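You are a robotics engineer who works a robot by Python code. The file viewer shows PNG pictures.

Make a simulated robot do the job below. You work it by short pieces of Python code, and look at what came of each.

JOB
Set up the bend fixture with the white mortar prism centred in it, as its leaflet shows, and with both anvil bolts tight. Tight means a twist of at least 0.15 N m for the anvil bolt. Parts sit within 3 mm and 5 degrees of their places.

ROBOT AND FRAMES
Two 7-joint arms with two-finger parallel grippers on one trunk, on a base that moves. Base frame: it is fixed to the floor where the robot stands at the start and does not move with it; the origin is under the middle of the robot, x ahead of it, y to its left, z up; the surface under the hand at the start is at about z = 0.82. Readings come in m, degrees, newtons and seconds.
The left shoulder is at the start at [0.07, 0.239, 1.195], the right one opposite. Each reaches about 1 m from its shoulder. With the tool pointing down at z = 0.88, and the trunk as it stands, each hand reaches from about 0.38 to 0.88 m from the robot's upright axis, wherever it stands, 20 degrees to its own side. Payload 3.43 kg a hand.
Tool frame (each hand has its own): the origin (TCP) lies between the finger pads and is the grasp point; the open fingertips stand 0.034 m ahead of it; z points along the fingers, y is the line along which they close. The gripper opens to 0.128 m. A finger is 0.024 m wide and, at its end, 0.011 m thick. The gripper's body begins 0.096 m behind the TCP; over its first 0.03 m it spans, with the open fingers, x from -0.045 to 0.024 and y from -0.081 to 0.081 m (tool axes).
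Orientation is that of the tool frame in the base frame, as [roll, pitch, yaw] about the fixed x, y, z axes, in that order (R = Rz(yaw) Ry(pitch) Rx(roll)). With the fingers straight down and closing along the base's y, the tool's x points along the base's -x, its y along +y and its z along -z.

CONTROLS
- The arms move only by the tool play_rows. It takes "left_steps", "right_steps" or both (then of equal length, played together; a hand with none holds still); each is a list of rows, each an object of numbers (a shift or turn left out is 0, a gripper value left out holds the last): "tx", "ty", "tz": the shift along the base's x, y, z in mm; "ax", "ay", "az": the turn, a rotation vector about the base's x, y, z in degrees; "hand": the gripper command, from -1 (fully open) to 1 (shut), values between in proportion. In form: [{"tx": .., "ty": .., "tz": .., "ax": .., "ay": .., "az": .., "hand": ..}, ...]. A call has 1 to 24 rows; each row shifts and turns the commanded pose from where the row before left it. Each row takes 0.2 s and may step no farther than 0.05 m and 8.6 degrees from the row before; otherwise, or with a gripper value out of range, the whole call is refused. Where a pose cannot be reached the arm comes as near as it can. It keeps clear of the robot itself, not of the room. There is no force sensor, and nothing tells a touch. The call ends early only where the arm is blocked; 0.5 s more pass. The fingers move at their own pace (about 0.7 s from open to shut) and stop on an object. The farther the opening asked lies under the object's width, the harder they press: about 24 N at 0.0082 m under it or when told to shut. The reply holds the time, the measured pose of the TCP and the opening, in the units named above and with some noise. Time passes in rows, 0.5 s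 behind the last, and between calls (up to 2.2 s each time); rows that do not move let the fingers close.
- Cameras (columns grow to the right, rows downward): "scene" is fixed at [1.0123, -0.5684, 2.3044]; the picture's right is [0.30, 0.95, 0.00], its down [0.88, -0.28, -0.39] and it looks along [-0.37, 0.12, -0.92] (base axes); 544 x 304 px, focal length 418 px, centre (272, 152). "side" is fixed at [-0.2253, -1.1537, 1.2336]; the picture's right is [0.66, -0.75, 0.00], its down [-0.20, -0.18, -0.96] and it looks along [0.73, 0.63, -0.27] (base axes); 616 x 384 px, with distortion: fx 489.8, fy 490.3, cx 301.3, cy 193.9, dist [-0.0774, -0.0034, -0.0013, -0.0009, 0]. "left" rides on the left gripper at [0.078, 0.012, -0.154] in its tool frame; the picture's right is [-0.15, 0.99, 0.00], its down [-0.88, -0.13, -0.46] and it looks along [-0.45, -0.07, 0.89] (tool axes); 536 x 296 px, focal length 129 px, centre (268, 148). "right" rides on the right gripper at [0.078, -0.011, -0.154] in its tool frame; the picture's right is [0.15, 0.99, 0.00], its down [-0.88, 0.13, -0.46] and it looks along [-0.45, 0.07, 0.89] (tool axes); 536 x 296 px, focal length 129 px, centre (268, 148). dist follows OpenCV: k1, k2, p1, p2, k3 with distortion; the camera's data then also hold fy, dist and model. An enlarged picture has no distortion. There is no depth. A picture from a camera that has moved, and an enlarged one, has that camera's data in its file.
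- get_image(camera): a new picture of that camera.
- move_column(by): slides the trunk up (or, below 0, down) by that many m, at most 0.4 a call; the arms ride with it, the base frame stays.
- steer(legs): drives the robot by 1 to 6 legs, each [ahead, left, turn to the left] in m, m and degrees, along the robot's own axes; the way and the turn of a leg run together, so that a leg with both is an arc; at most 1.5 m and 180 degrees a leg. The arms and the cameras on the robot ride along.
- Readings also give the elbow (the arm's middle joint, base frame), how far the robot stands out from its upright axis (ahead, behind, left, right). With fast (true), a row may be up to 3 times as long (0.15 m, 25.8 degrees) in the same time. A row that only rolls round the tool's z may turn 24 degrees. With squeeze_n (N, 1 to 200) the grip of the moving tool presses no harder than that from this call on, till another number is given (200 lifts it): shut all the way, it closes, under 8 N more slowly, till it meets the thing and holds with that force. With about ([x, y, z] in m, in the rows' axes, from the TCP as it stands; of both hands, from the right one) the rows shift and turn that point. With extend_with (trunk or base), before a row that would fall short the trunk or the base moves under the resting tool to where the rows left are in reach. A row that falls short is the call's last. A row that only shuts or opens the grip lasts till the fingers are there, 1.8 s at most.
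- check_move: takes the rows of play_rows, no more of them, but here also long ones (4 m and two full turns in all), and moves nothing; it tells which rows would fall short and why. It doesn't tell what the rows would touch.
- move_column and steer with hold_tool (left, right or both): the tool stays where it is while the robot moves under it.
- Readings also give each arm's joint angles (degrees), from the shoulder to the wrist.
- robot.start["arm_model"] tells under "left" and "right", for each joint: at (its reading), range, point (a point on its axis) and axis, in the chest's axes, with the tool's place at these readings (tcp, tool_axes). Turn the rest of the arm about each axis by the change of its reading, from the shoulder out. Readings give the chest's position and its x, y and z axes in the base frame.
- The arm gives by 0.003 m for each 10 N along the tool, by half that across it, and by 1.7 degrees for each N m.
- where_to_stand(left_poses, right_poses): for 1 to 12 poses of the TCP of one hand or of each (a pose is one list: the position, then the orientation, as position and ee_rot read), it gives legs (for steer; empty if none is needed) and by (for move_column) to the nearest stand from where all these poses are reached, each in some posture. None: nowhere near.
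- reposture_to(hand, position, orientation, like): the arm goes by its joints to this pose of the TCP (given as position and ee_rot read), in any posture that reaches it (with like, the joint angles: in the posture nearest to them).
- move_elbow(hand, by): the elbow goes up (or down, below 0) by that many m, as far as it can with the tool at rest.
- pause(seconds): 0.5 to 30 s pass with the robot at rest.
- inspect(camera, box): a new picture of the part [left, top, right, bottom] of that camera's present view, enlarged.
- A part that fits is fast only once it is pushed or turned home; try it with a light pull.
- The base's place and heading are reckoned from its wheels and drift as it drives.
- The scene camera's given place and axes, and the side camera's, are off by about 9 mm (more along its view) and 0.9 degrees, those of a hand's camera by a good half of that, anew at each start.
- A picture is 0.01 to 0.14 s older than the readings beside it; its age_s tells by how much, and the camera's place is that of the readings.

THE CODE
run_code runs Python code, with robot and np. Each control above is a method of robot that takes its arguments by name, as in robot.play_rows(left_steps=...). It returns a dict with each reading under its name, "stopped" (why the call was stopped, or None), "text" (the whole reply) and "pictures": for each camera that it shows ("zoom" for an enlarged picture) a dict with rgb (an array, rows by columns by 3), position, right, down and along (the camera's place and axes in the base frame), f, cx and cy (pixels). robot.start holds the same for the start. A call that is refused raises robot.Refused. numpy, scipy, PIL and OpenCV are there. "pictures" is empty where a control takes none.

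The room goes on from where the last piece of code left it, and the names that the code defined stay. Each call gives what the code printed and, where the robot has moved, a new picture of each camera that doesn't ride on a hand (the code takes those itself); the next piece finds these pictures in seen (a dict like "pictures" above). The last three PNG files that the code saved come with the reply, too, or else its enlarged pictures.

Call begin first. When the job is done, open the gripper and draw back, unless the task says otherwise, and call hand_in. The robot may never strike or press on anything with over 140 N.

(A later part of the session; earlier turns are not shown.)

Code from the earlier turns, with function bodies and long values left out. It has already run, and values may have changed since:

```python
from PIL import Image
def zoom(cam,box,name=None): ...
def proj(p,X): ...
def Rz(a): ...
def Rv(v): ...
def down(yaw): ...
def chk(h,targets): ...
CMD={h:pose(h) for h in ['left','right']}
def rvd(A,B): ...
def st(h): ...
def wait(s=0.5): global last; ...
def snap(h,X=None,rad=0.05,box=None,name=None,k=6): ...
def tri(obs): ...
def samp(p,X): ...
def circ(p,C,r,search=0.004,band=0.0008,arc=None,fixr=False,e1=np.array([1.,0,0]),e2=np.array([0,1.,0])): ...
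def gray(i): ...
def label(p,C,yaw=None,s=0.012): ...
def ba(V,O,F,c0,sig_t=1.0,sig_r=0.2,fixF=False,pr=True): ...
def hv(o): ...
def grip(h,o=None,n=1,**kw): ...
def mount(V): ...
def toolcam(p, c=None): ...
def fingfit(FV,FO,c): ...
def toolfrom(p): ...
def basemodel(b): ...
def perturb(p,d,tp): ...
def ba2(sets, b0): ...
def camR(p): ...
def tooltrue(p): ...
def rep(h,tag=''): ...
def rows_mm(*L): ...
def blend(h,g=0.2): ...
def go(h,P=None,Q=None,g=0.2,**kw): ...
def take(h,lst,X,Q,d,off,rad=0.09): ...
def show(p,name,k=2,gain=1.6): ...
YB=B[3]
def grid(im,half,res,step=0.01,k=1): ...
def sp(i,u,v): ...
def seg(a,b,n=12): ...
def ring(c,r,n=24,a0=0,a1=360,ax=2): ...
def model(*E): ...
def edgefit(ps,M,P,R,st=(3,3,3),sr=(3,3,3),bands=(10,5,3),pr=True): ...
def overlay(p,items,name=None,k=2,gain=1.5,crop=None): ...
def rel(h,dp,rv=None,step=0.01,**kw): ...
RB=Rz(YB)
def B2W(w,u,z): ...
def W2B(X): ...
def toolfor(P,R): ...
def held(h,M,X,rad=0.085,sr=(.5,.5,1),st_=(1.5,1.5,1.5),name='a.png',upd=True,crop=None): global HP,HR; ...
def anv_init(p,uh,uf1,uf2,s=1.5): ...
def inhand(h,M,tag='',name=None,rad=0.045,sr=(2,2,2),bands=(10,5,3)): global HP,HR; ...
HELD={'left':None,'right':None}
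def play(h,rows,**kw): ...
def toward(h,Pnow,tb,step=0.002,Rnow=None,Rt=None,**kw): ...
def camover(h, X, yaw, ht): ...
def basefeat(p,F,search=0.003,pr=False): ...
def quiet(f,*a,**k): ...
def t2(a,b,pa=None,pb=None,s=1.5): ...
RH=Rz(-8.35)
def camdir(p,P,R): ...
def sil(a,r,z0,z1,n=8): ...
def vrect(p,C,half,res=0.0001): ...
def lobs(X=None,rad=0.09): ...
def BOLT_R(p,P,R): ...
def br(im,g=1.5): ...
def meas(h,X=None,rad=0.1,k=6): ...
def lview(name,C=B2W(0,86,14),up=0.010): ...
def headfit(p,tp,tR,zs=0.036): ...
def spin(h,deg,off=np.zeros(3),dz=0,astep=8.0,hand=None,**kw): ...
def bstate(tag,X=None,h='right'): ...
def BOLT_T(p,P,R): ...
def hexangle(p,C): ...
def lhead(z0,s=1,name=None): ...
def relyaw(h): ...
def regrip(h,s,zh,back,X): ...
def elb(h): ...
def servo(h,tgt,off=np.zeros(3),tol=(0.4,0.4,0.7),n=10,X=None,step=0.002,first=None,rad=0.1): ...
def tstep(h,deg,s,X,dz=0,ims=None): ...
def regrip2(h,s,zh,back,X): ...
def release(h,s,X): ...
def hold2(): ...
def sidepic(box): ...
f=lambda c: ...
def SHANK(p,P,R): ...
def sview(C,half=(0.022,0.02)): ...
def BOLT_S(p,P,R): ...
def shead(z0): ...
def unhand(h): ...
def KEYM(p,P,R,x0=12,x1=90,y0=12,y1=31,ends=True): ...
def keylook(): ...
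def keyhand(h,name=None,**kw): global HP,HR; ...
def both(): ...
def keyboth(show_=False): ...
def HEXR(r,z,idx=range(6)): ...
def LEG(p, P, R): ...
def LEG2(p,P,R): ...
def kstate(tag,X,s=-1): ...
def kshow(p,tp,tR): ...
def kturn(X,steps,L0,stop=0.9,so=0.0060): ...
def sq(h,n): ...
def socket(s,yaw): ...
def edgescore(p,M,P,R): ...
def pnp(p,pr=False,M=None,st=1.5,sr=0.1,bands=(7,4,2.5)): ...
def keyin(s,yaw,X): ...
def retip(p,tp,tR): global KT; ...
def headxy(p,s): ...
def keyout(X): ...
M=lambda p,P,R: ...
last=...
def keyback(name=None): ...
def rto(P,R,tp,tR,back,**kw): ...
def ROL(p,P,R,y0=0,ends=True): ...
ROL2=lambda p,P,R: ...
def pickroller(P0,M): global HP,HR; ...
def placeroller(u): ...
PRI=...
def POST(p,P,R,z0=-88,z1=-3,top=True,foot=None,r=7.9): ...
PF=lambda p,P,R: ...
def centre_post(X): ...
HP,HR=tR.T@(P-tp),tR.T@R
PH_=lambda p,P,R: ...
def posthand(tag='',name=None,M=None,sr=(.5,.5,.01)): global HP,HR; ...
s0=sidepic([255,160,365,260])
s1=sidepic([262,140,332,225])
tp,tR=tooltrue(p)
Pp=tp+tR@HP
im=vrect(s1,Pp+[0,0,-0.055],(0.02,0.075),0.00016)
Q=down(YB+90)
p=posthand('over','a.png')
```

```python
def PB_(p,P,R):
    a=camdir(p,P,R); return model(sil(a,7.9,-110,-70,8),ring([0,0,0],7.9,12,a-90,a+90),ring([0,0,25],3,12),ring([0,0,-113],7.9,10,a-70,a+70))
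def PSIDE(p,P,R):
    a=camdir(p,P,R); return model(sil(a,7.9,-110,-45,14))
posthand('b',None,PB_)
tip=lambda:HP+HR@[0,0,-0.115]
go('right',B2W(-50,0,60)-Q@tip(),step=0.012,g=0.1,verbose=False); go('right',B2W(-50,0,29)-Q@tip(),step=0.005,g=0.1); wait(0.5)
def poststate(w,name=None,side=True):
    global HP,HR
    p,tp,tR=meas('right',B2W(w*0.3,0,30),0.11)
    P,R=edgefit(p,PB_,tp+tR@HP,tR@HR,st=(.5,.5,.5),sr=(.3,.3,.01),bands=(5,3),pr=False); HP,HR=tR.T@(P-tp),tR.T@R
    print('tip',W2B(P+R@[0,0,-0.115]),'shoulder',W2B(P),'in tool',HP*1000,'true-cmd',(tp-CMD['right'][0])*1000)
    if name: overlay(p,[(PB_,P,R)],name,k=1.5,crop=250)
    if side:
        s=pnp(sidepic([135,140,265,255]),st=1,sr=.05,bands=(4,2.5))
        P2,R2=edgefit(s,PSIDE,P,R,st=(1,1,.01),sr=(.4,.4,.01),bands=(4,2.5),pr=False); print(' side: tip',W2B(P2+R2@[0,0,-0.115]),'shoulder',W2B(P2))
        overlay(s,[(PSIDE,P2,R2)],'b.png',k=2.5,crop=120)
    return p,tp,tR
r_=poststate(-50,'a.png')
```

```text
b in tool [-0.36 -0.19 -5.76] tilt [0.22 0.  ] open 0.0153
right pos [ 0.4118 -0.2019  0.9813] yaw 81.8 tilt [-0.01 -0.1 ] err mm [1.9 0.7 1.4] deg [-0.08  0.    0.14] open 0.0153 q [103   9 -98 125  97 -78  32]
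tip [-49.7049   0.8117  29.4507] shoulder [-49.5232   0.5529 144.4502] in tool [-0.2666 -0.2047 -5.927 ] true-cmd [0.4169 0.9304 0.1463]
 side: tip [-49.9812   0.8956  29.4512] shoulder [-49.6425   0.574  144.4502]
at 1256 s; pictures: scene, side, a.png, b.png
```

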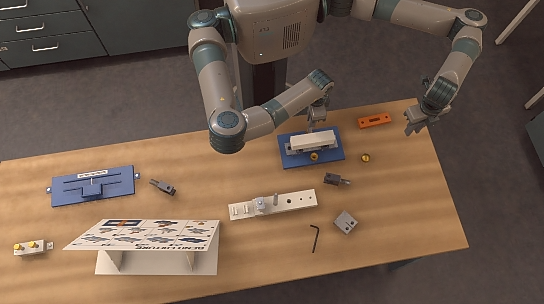

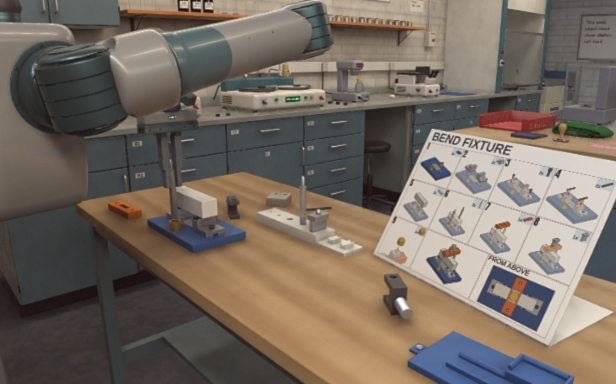

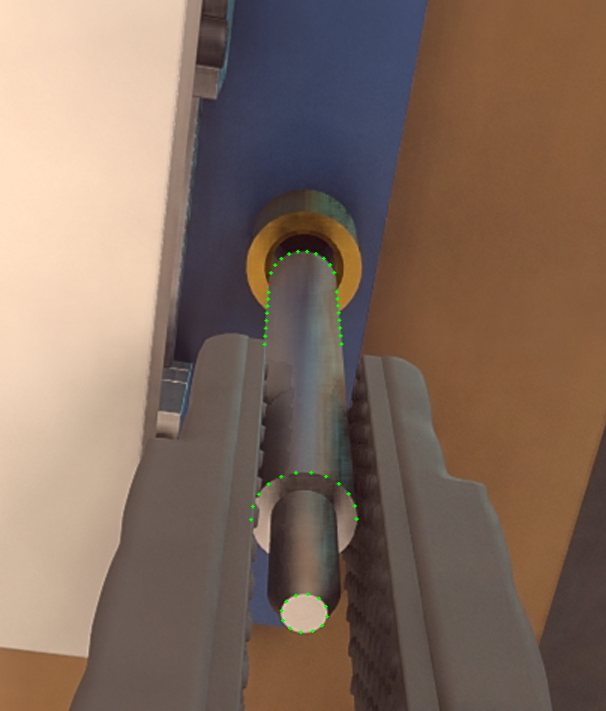

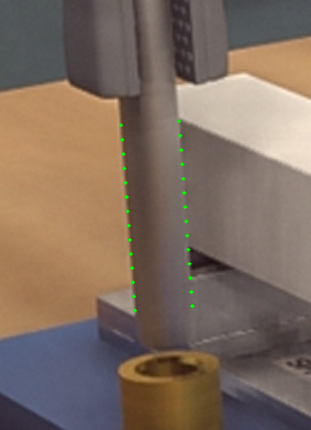

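```python
r_=servo('right',(-50,0,25.5),tip(),tol=(.45,.45,1),n=6,X=B2W(-15,0,30),step=0.001,first=r_,rad=0.11)
for dz in (0.006,0.006,0.01):
    rel('right',[0,0,-dz],step=0.001,verbose=False); wait(0.5)
    r_=poststate(-50,'a.png',side=False)
    if (r_[1]-CMD['right'][0])[2]>0.0025: print('blocked'); break
show(sidepic([145,150,235,250]),'b.png',1.5)
```

```text
at [-49.7    0.81  29.45] tilt [-0.09 -0.09] yaw 90.19 try 0
  at [-51.12   0.53  26.29] tilt [-0.08 -0.11] yaw 90.20 try 1
  at [-50.     0.32  24.46] tilt [-0.05 -0.15] yaw 90.20 try 2
tip [-50.5853   0.4509  20.1145] shoulder [-50.5692   0.3901 135.1145] in tool [-0.1852 -0.2199 -6.0731] true-cmd [-1.0073  1.8619  1.0882]
tip [-50.3476   0.8716  13.8522] shoulder [-50.5507  -0.9292 128.838 ] in tool [-0.1664 -0.2246 -6.4429] true-cmd [-1.1587  0.5901  0.4405]
tip [-50.819    2.8503   4.0399] shoulder [-50.3403  -0.4378 118.9919] in tool [-0.1196 -0.1813 -6.9539] true-cmd [-0.8469  1.0752  0.0841]
at 1265 s; pictures: scene, side, a.png, b.png
```

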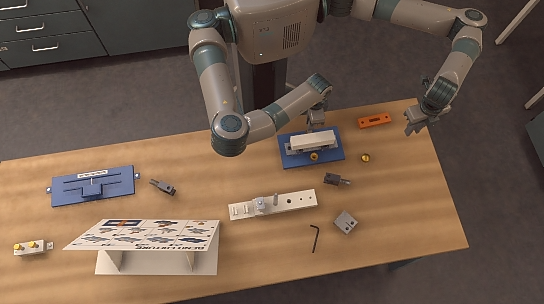

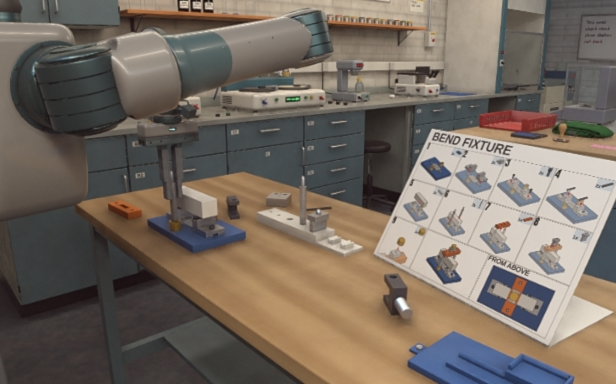

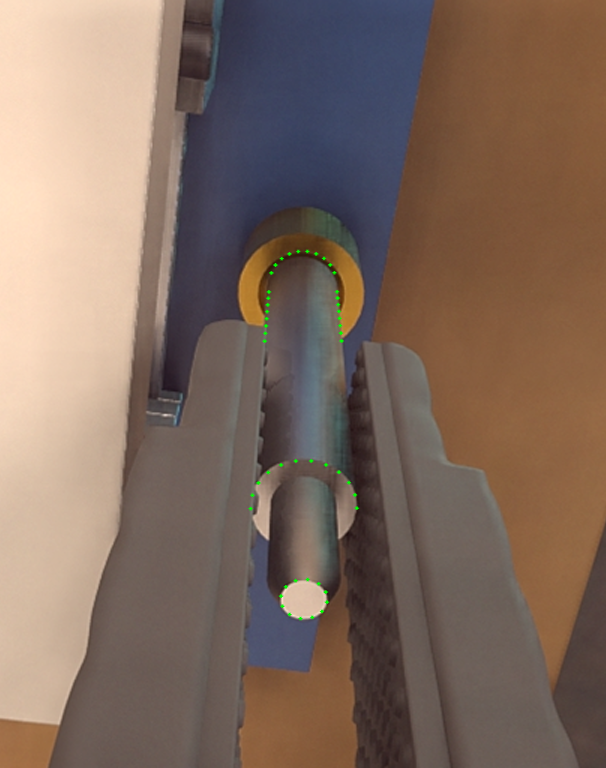

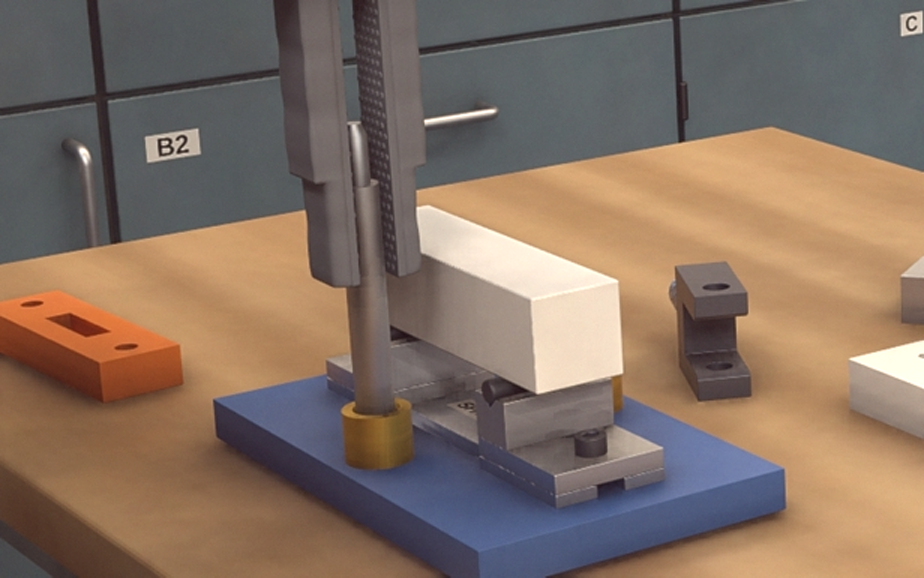

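```python
def PT_(p,P,R):
    a=camdir(p,P,R); return model(ring([0,0,0],7.9,14,a-90,a+90),ring([0,0,25],3,12))
def postdown(w,steps,lim=0.002):
    global HP,HR
    for dz in steps:
        rel('right',[0,0,-dz],step=0.001,verbose=False); wait(0.5)
        p,tp,tR=meas('right',B2W(w*0.3,0,30),0.11)
        P,R=edgefit(p,PT_,tp+tR@HP,tR@HR,st=(.5,.5,1),sr=(.2,.2,.01),bands=(6,3),pr=False); HP=tR.T@(P-tp)
        d=tp-CMD['right'][0]
        print('shoulder',np.round(W2B(P),2),'tcp',np.round(W2B(tp),2),'in tool',np.round(HP*1000,2),'true-cmd',np.round(d*1000,2))
        if d[2]>lim: print('blocked'); break
    overlay(p,[(PT_,P,R)],'a.png',k=1.2,crop=450)
HP=np.array([-0.0003,-0.0002,-0.006]); HR=Rv([0,0,0])@np.diag([1,-1,-1.])
postdown(-50,[0.004]*5)
show(sidepic([145,150,235,250]),'b.png',1.5)
```

```text
shoulder [-50.23  -0.42 113.83] tcp [-50.37  -0.75 108.1 ] in tool [-0.32 -0.14 -5.73] true-cmd [-0.73  0.88  0.15]
shoulder [-50.09  -0.49 109.25] tcp [-50.25  -0.82 103.53] in tool [-0.31 -0.15 -5.71] true-cmd [-0.62  0.79 -0.42]
shoulder [-50.18  -0.03 105.23] tcp [-50.32  -0.39  99.54] in tool [-0.34 -0.14 -5.69] true-cmd [-0.63  1.23 -0.41]
shoulder [-49.65   0.03 101.82] tcp [-49.82  -0.33  96.1 ] in tool [-0.34 -0.15 -5.72] true-cmd [-0.12  1.21  0.15]
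shoulder [-50.29  -0.27 100.27] tcp [-50.45  -0.64  94.57] in tool [-0.35 -0.16 -5.7 ] true-cmd [-0.79  1.    2.62]
blocked
at 1274 s; pictures: scene, side, a.png, b.png
```

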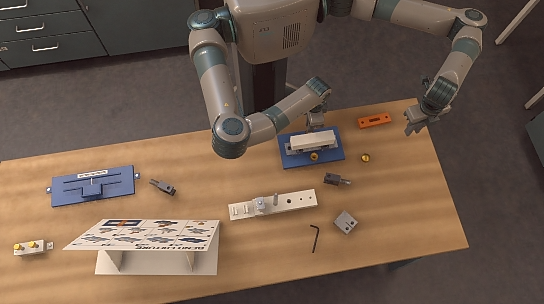

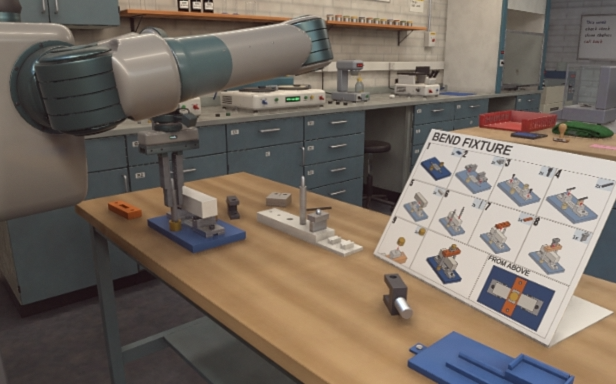

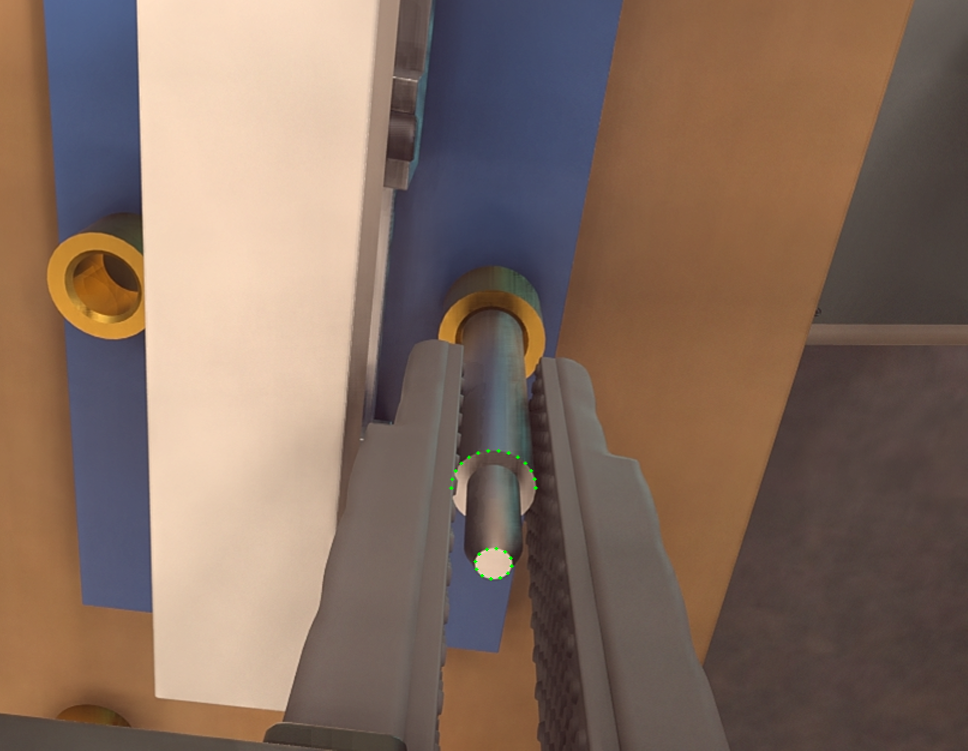

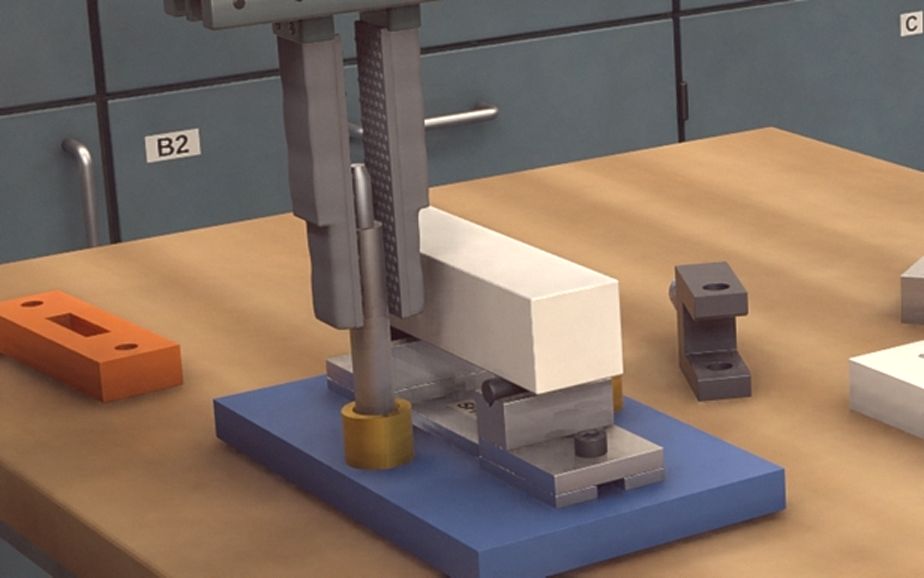

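```python
postdown(-50,[0.002],lim=1)
rel('right',[0,0,0.004],step=0.001,verbose=False); wait(0.5)
HELD['right']=None; grip('right',0.021,2); grip('right',0.027,2)
rel('right',[0,0,0.03],step=0.005,verbose=False); rel('right',[0,0,0.06],step=0.012); wait(0.5)
p,tp,tR=meas('right',B2W(-15,0,50),0.11)
P,R=edgefit(p,POST,B2W(-50,0,100.2),RB,st=(.5,.5,1),sr=(.3,.3,.01),bands=(6,3)); print(W2B(P))
overlay(p,[(POST,P,R)],'a.png',k=1.2,crop=450)
go('right',[0.42,-0.21,1.05],step=0.012,verbose=False)
X2=np.array([0.6325,-0.4115,0.9393])
go('right',X2+[0,0,0.11],down(81.65),hand=hv(0.04),step=0.025); elb('right')
```

```text
shoulder [-50.34  -0.03 100.19] tcp [-50.47  -0.43  94.58] in tool [-0.38 -0.14 -5.61] true-cmd [-0.78  1.21  4.62]
right opening 0.0213
right opening 0.0275
right pos [ 0.411  -0.2036  1.0231] yaw 81.2 tilt [0.13 0.18] err mm [ 0.6 -0.2 -2.5] deg [ 0.21 -0.14 -0.47] open 0.0275 q [107  10 -95 124 102 -79  31]
fit [-0.13 -0.18  0.45 -0.1  -0.05 -0.  ] n 46 inl 0.93 sd [0.05 0.25 0.72 0.23 0.08 0.01]
[-50.1     -0.1977 100.6454]
right pos [ 0.6331 -0.4116  1.0503] yaw 81.4 tilt [-0.17  0.23] err mm [ 0.6 -0.1  1. ] deg [ 0.23  0.17 -0.25] open 0.0403 q [104  35 -97 100 102 -89 -18]
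elbow [0.4471, -0.701, 1.2823] chest z 1.195
at 1285 s; pictures: scene, side, a.png
```

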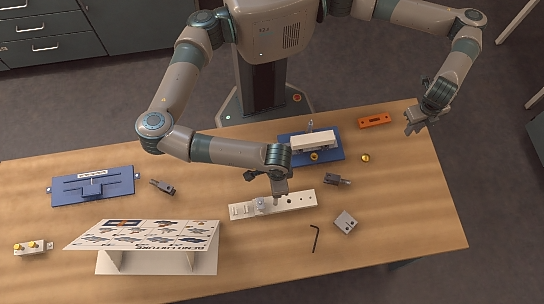

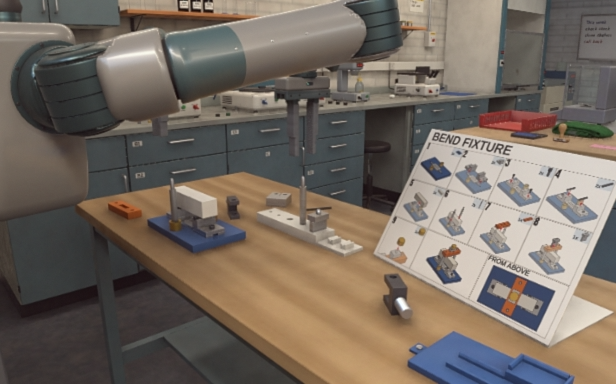

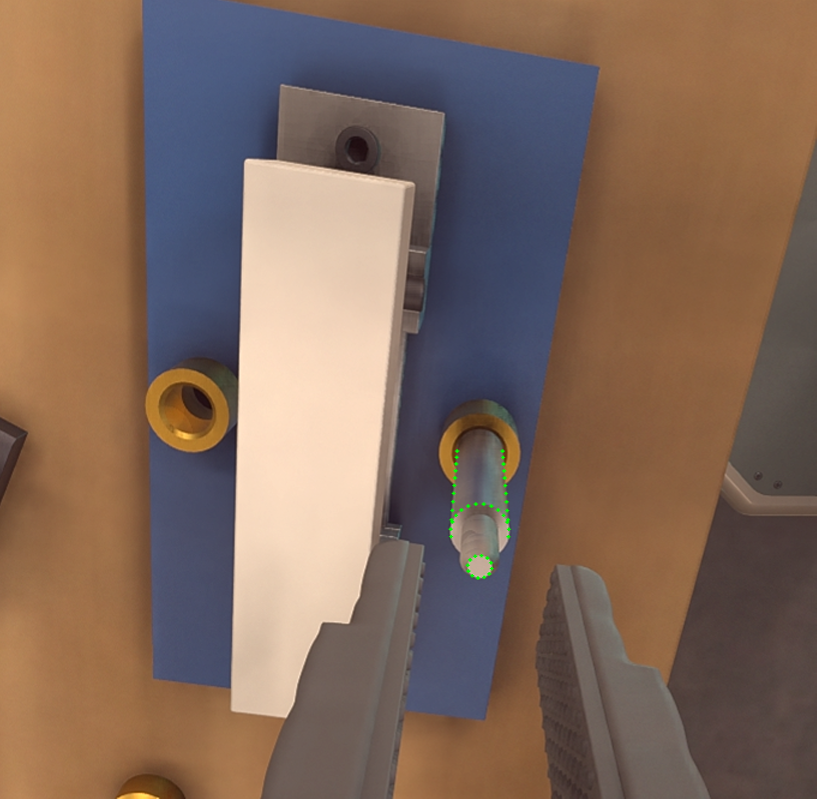

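```python
go('right',X2+[0,0,0.065],step=0.012,verbose=False); wait(0.5)
p=snap('right',X2+[0,0,-0.03],0.05); tp,tR=tooltrue(p)
P,R=edgefit(p,PF,X2,RH,st=(2,2,1.5),sr=(.15,.15,.01),bands=(10,5,3)); print(P,tR.T@(P-tp)*1000)
e=P-tp; e[2]=0; assert np.linalg.norm(e)<0.006
rel('right',e+[0,0,-0.070],step=0.008); wait(0.5)
p,P,R,tp,tR=centre_post(P)
overlay(p,[(PF,P,R)],'b.png',k=1.2)
HP,HR=tR.T@(P-tp),tR.T@R
grip('right',0.026,2); sq('right',6); wait(0.5); sq('right',200); HELD['right']=last['right_opening']; st('right')
posthand('gripped')
rel('right',[0,0,0.010],step=0.002); wait(0.5)
p=posthand('10up','a.png')
```

```text
fit [0.87 0.4  0.85 0.11 0.06 0.  ] n 56 inl 0.91 sd [0.05 0.33 0.88 0.09 0.06 0.01]
[ 0.6334 -0.4111  0.9402] [-0.4441 -0.6367 65.4123]
right pos [ 0.6338 -0.4103  0.9336] yaw 81.3 tilt [-0.  0.] err mm [ 0.5  0.9 -1. ] deg [-0.06 -0.04 -0.26] open 0.0403 q [  95   35 -101  101   92  -81  -16]
post in tool [ 0.7797 -1.5118 -5.8818] [0.0727 0.0189]
post in tool [ 0.799   1.3862 -5.2595] [-0.026   0.0142]
post in tool [-0.1507 -0.0466 -4.9085] [0.0041 0.0235]
right opening 0.0262
squeeze 6 opening 0.0157
squeeze 200 opening 0.0153
right pos [ 0.6331 -0.4121  0.9333] yaw 81.4 tilt [-0.18  0.13] err mm [-0.   0.7 -1.3] deg [ 0.07  0.14 -0.16] open 0.0153 q [  95   35 -101  101   92  -81  -16]
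gripped in tool [-0.21 -0.09 -4.36] tilt [ 0.08 -0.23] open 0.0153
right pos [ 0.633  -0.4128  0.9432] yaw 81.4 tilt [-0.28  0.14] err mm [-0.1 -0.  -1.4] deg [ 0.08  0.24 -0.16] open 0.0153 q [  96   35 -100  101   93  -82  -16]
10up in tool [-0.51 -0.02 -3.83] tilt [-0.03 -0.23] open 0.0153
at 1298 s; pictures: scene, side, b.png, a.png
```

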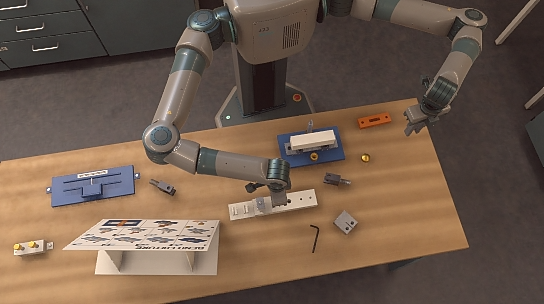

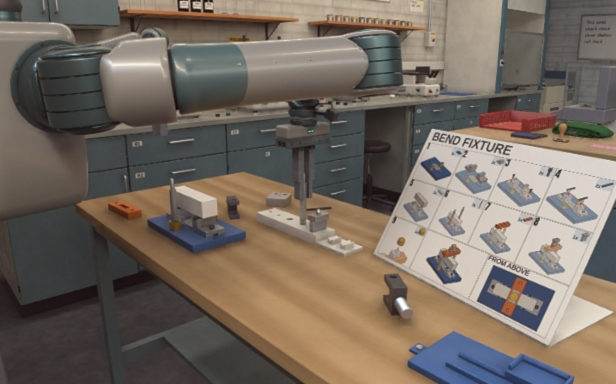

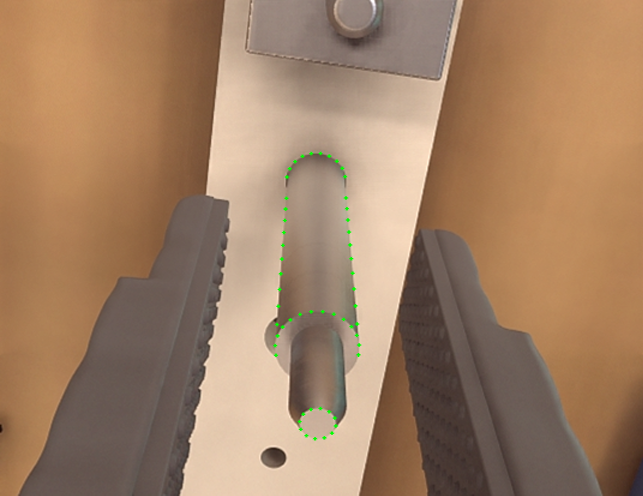

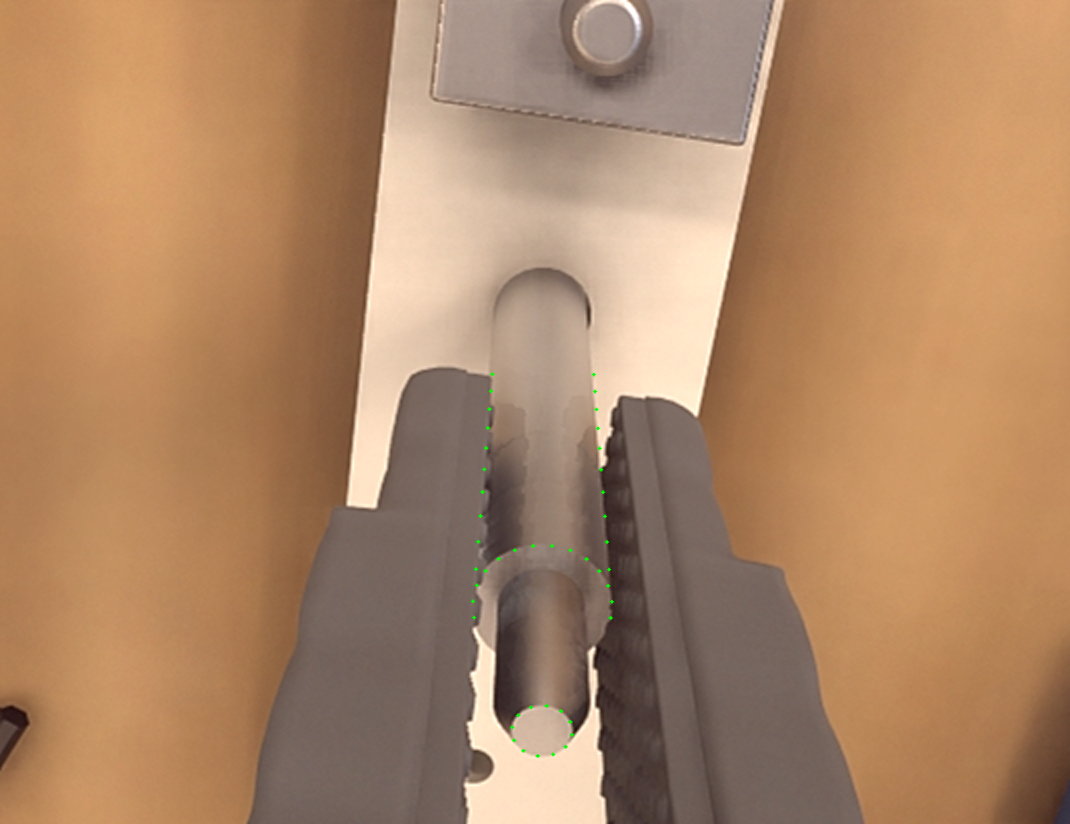

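```python
rel('right',[0,0,0.016],step=0.002,verbose=False); rel('right',[0,0,0.04],step=0.006); wait(0.5)
posthand('out',None,PB_)
go('right',[0.61,-0.37,1.01],step=0.008,g=0.1,verbose=False)
go('right',[0.57,-0.30,1.04],step=0.012,g=0.1,verbose=False)
Q=down(YB+90)
go('right',B2W(55,-10,200),Q,step=0.012,g=0.1,verbose=False)
go('right',B2W(50,0,60)-Q@tip(),step=0.008,g=0.1,verbose=False); wait(0.5); posthand('over',None,PB_)
go('right',B2W(50,0,29)-Q@tip(),step=0.005,g=0.1); wait(0.5); elb('right')
r_=poststate(50,'a.png',side=False)
```

```text
right pos [ 0.6349 -0.4122  1.0009] yaw 81.4 tilt [-0.28  0.14] err mm [1.8 0.6 0.3] deg [ 0.08  0.24 -0.16] open 0.0153 q [100  35 -98 100  98 -86 -17]
out in tool [-0.27 -0.17 -4.24] tilt [ 0.03 -0.  ] open 0.0153
over in tool [-0.03 -0.2  -4.66] tilt [ 0.07 -0.01] open 0.0153
right pos [ 0.5088 -0.2149  0.979 ] yaw 81.7 tilt [ 0.17 -0.23] err mm [-0.1  1.6 -2. ] deg [-0.21 -0.18  0.09] open 0.0153 q [100  14 -98 112  97 -81  15]
elbow [0.5096, -0.5518, 1.2694] chest z 1.1946
tip [48.6941  0.5058 26.8235] shoulder [ 48.329    0.6769 141.8228] in tool [ 0.0308 -0.2102 -4.7793] true-cmd [-1.5343  0.9436 -2.0999]
at 1313 s; pictures: scene, side, a.png
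```

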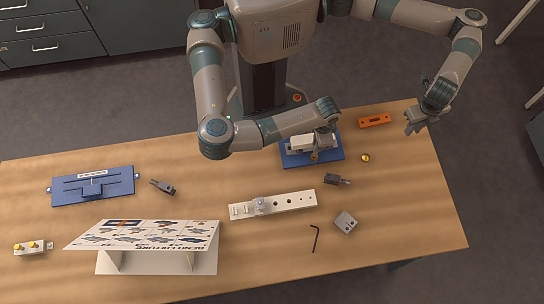

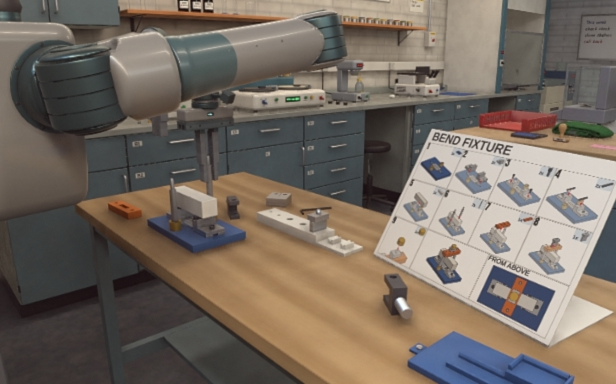

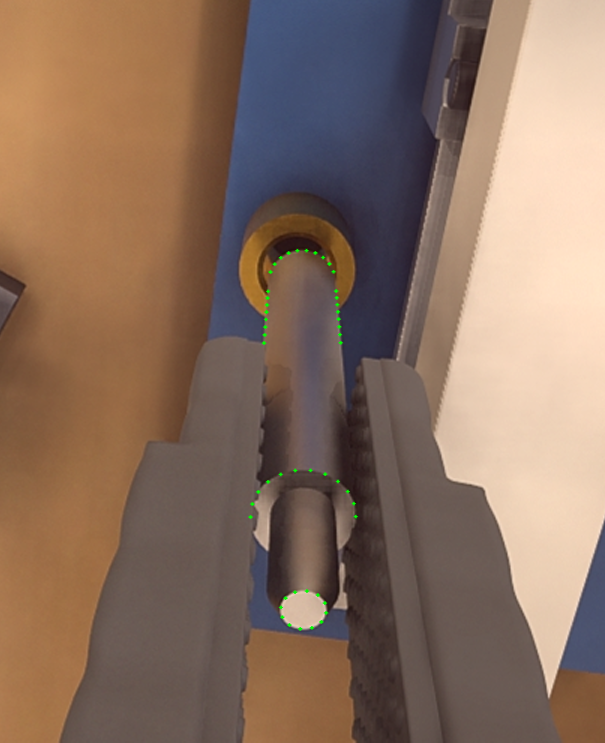

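```python
r_=servo('right',(50,0,25.5),tip(),tol=(.45,.45,1.4),n=6,X=B2W(15,0,30),step=0.001,first=r_,rad=0.11)
z0_=(r_[1]-CMD['right'][0])[2]; print(z0_)
postdown(50,[0.006,0.006,0.01,0.008,0.005,0.004,0.003,0.002],lim=z0_+0.003)
show(sidepic([145,150,235,250]),'b.png',1.5)
```

```text
at [48.69  0.51 26.82] tilt [ 0.17 -0.18] yaw 90.15 try 0
  at [49.52  0.63 27.45] tilt [ 0.21 -0.21] yaw 90.14 try 1
  at [50.1   0.04 25.23] tilt [ 0.14 -0.2 ] yaw 90.16 try 2
-0.0009522742052887612
shoulder [ 49.26   0.16 134.64] tcp [ 49.09   0.21 129.84] in tool [ 0.06 -0.19 -4.8 ] true-cmd [-1.62  1.15 -0.56]
shoulder [ 49.56   0.33 128.51] tcp [ 49.38   0.36 123.71] in tool [ 0.06 -0.19 -4.8 ] true-cmd [-1.31  1.26 -0.69]
shoulder [ 50.15  -0.18 118.36] tcp [ 49.99  -0.24 113.67] in tool [-0.05 -0.17 -4.69] true-cmd [-0.8   0.58 -0.73]
shoulder [ 50.06   0.82 110.39] tcp [ 49.88   0.71 105.75] in tool [-0.07 -0.18 -4.64] true-cmd [-0.77  1.53 -0.65]
shoulder [ 50.24   0.18 105.71] tcp [ 50.04   0.16 101.  ] in tool [ 0.   -0.2  -4.71] true-cmd [-0.69  0.97 -0.4 ]
shoulder [ 50.26   0.2  100.8 ] tcp [50.05  0.14 96.14] in tool [-0.04 -0.2  -4.66] true-cmd [-0.68  0.95 -1.26]
shoulder [ 49.98   0.3  100.62] tcp [49.8   0.27 95.93] in tool [ 0.   -0.19 -4.69] true-cmd [-0.91  1.11  1.53]
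shoulder [ 49.83   0.3  100.65] tcp [49.65  0.27 95.94] in tool [-0.01 -0.2  -4.71] true-cmd [-1.06  1.13  3.54]
blocked
at 1330 s; pictures: scene, side, a.png, b.png
```

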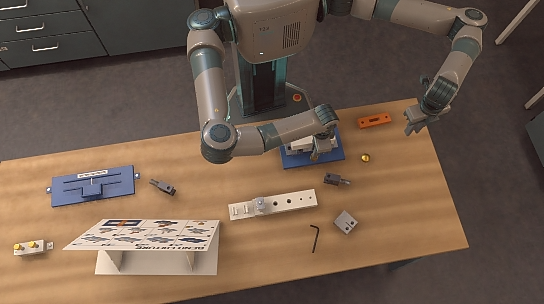

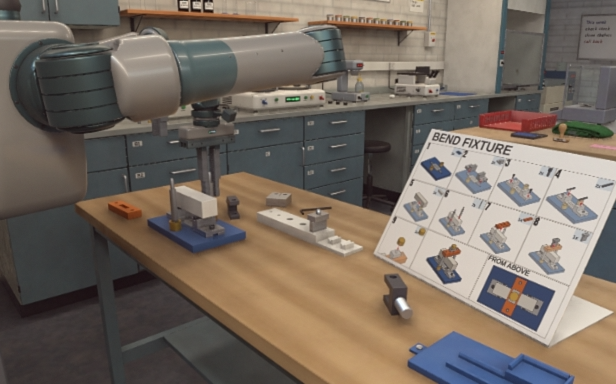

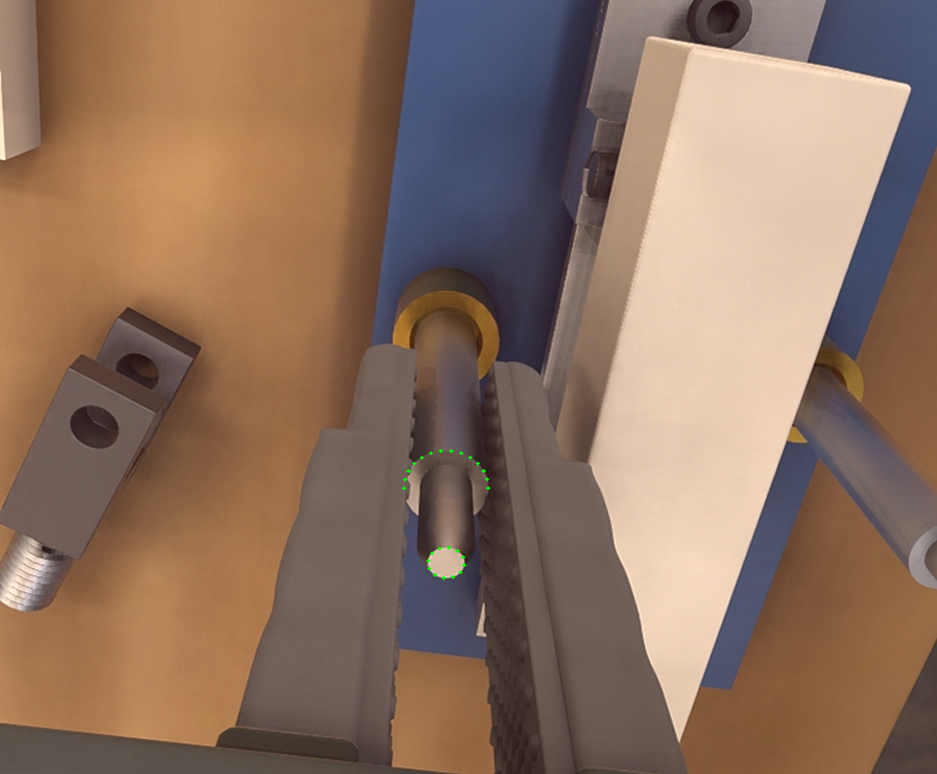

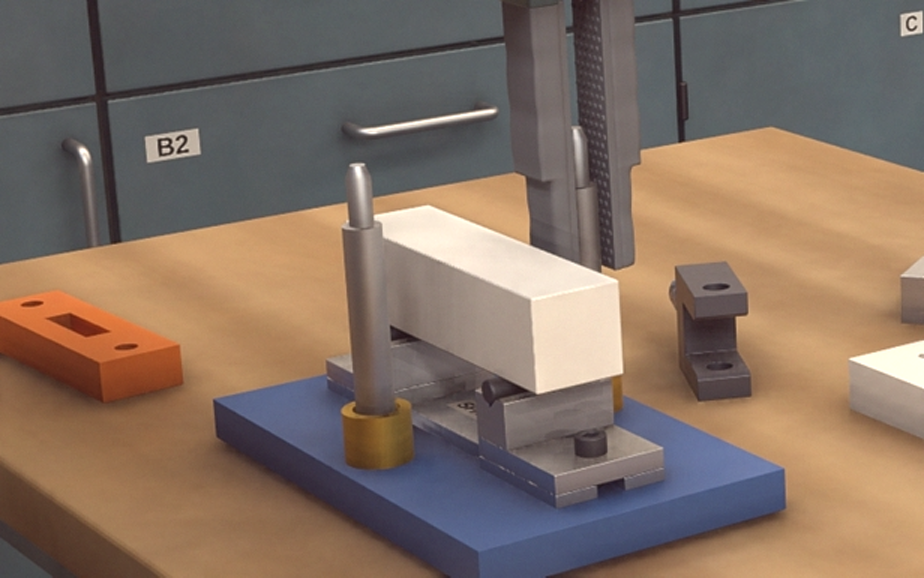

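```python
rel('right',[0,0,0.004],step=0.001,verbose=False); wait(0.5)
HELD['right']=None; grip('right',0.021,2); grip('right',0.027,2)
rel('right',[0,0,0.03],step=0.005,verbose=False); rel('right',[0,0,0.06],step=0.012); wait(0.5)
P,Q=camover('right',B2W(0,0,81),YB+90,0.10); go('right',P,Q,hand=hv(0.09),step=0.015); wait(0.5)
p,tp,tR=meas('right',B2W(0,0,50),0.13)
it=[]
for w in(-50,50):
    P,R=edgefit(p,POST,B2W(w,0,100.4),RB,st=(.5,.5,.5),sr=(.3,.3,.01),bands=(6,3),pr=False); print('post',W2B(P),'top',W2B(P+R@[0,0,.025])); it.append((POST,P,R))
P,R=edgefit(p,PRI,B2W(0,0,41.07),RB,st=(2,2,.3),sr=(.3,.3,1.5),bands=(8,4,2.5)); print('prism',W2B(P),rvd(R,RB)); it.append((PRI,P,R))
overlay(p,it,'a.png',k=1.2,gain=1.0,crop=250)
for yw in(90,100,80):
    print(yw,chk('right',[([0.42,0.08,1.05],down(yw)),([0.42,0.08,0.86],down(yw))]))
```

```text
right opening 0.0213
right opening 0.0273
right pos [ 0.5122 -0.2168  1.0276] yaw 81.7 tilt [ 0.14 -0.42] err mm [ 2.3  0.4 -0.4] deg [-0.39 -0.13  0.08] open 0.0273 q [104  14 -96 110 102 -83  13]
right pos [ 0.4575 -0.1237  1.0214] yaw 81.4 tilt [ 0.05 -0.31] err mm [-1.  -0.6 -1.2] deg [-0.31 -0.05 -0.22] open 0.0901 q [105   1 -95 107 103 -82  24]
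post [-49.8311   0.1722 100.7335] top [-50.012    0.1756 125.7328]
post [ 49.8493   0.0247 100.6584] top [ 50.0172   0.0378 125.6578]
fit [ 0.09 -0.29 -0.47  0.02 -0.01  0.18] n 72 inl 0.96 sd [0.18 0.08 0.12 0.27 0.27 0.05]
prism [ 0.1363 -0.2745 40.603 ] [ 0.0229 -0.0089  0.178 ]
90 right hand would fall short: row 1, 2 (row 1: joint 2 at its end (1 is at the shoulder); short by 0.023 m and 1.0 degrees; no clear posture reaches the last pose from here; it does with the base 0.071 m ahead and 0.071 to the left; it does with the tool turned by [11.0, 11.0, 0.0] degrees about the base axes; with extend_with the robot looks for a place from which the rows are in reach)
100 right hand would fall short: row 1, 2 (row 1: joint 2 at its end (1 is at the shoulder); short by 0.024 m and 2.0 degrees; no clear posture reaches the last pose from here; it does with the base 0.071 m ahead and 0.071 to the left; it does with the tool turned by [9.0, 12.0, 0.0] degrees about the base axes; with extend_with the robot looks for a place from which the rows are in reach)
80 right hand would fall short: row 1, 2 (row 1: joint 2 at its end (1 is at the shoulder); short by 0.024 m and 0.0 degrees; no clear posture reaches the last pose from here; it does with the base 0.071 m ahead and 0.071 to the left; it does with the tool turned by [12.0, 9.0, 0.0] degrees about the base axes; with extend_with the robot looks for a place from which the rows are in reach)
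at 1340 s; pictures: scene, side, a.png
```

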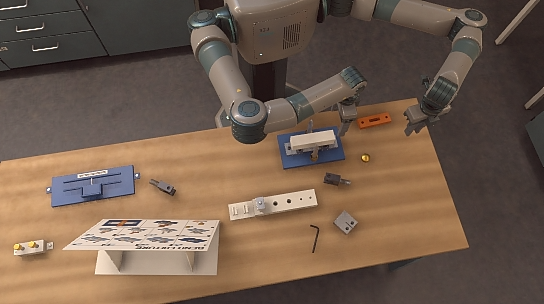

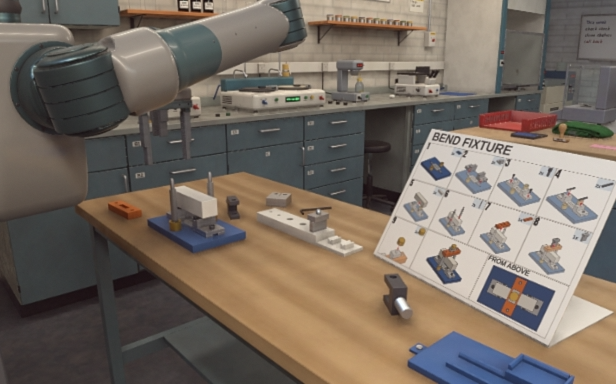

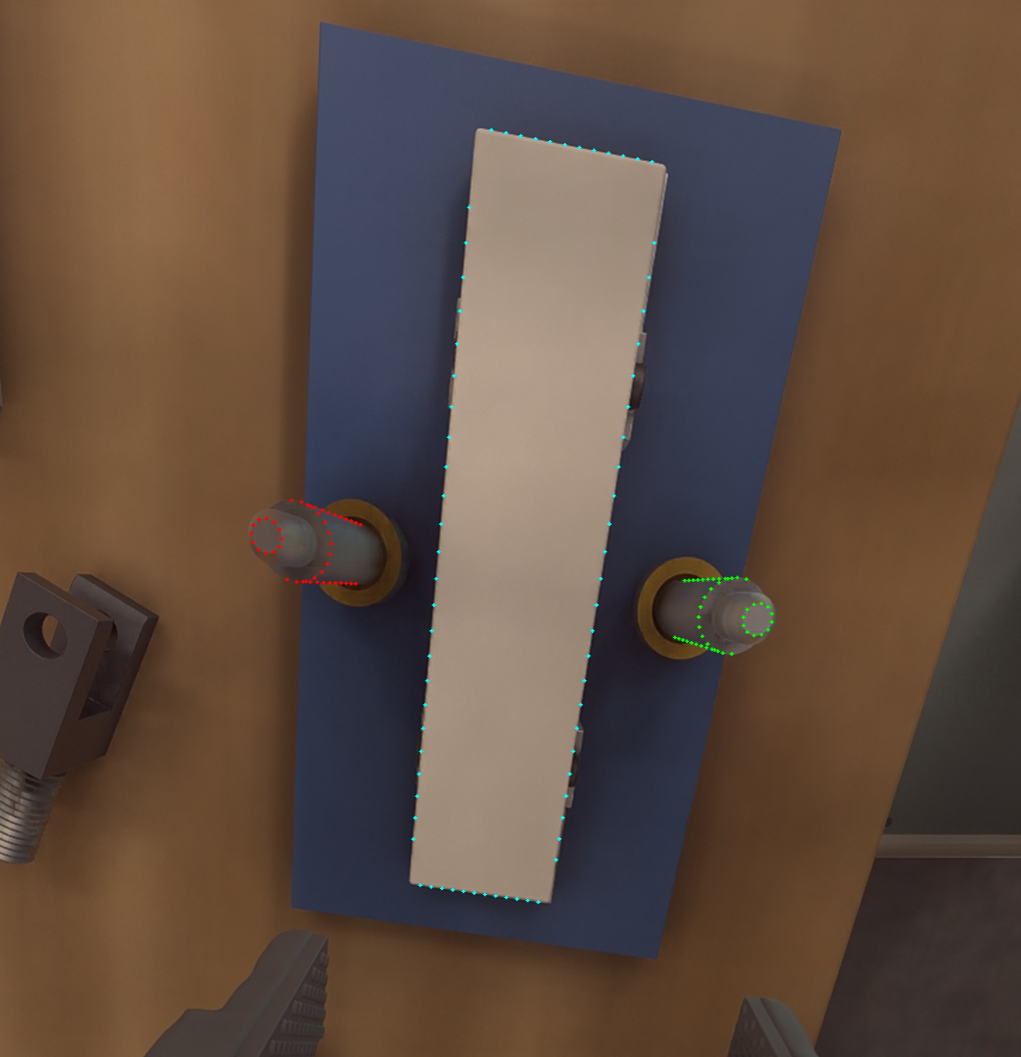

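```python
go('right',[0.46,-0.13,1.06],step=0.015,verbose=False)
go('right',[0.52,-0.47,1.06],hand=hv(0.04),step=0.03); elb('right')
for yw in(90,100,110,-90):
    print(yw,chk('left',[([0.42,0.08,1.03],down(yw)),([0.42,0.08,0.855],down(yw))]))
elb('left')
z=zoom('scene',[340,95,410,175],'a.png')
```

```text
right pos [ 0.5181 -0.469   1.059 ] yaw 81.4 tilt [-0.04 -0.3 ] err mm [-1.9  1.  -1. ] deg [-0.2   0.07 -0.14] open 0.0396 q [107  49 -94 122 104 -91  -8]
elbow [0.3851, -0.7842, 1.2845] chest z 1.1977
90 every row is in reach
100 every row is in reach
110 every row is in reach
-90 left hand would fall short: row 1, 2 (row 1: joint 6, 7 at its end (1 is at the shoulder); short by 0.055 m and 31.0 degrees; another posture of the arm reaches the last pose; with extend_with the robot looks for a place from which the rows are in reach)
elbow [0.3546, 0.339, 1.2106] chest z 1.1977
at 1344 s; pictures: scene, side, a.png
```

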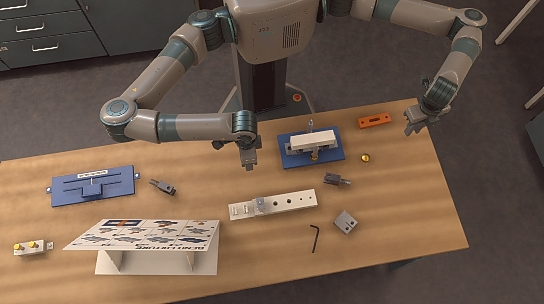

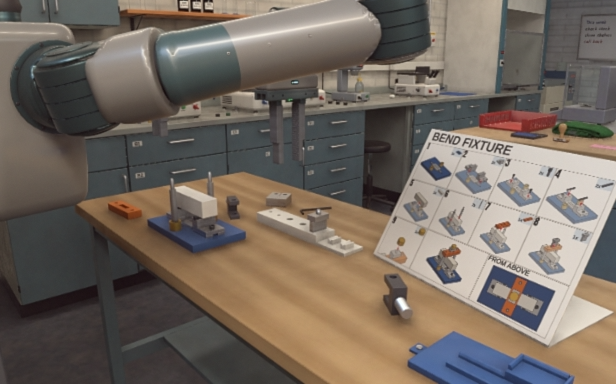

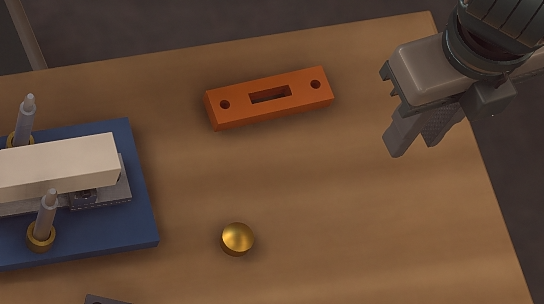

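```python
go('left',[0.43,0.10,1.0],down(85),hand=hv(0.07),step=0.025); wait(0.5); elb('left')
go('left',[0.42,0.12,0.93],step=0.015); wait(0.5)
b1=snap('left',[0.42,0.06,0.83],0.085)
sb=sidepic([95,185,155,230])
show(b1,'a.png',1.2); show(sb,'b.png',1.5); print(b1['rgb'].shape)
```

```text
left pos [0.4302 0.0989 0.9987] yaw 85.0 tilt [0.21 0.08] err mm [ 0.2 -1.1 -1.3] deg [ 0.08 -0.21 -0.  ] open 0.0698 q [ 86  71 -78 137 -85  96 -28]
elbow [0.2664, 0.3924, 1.1936] chest z 1.2023
left pos [0.4197 0.1168 0.9307] yaw 85.3 tilt [0.11 0.09] err mm [-0.3 -3.2  0.7] deg [ 0.07 -0.07  0.3 ] open 0.0698 q [ 77  74 -81 138 -95  90 -31]
(824, 763, 3)
at 1349 s; pictures: scene, side, a.png, b.png
```

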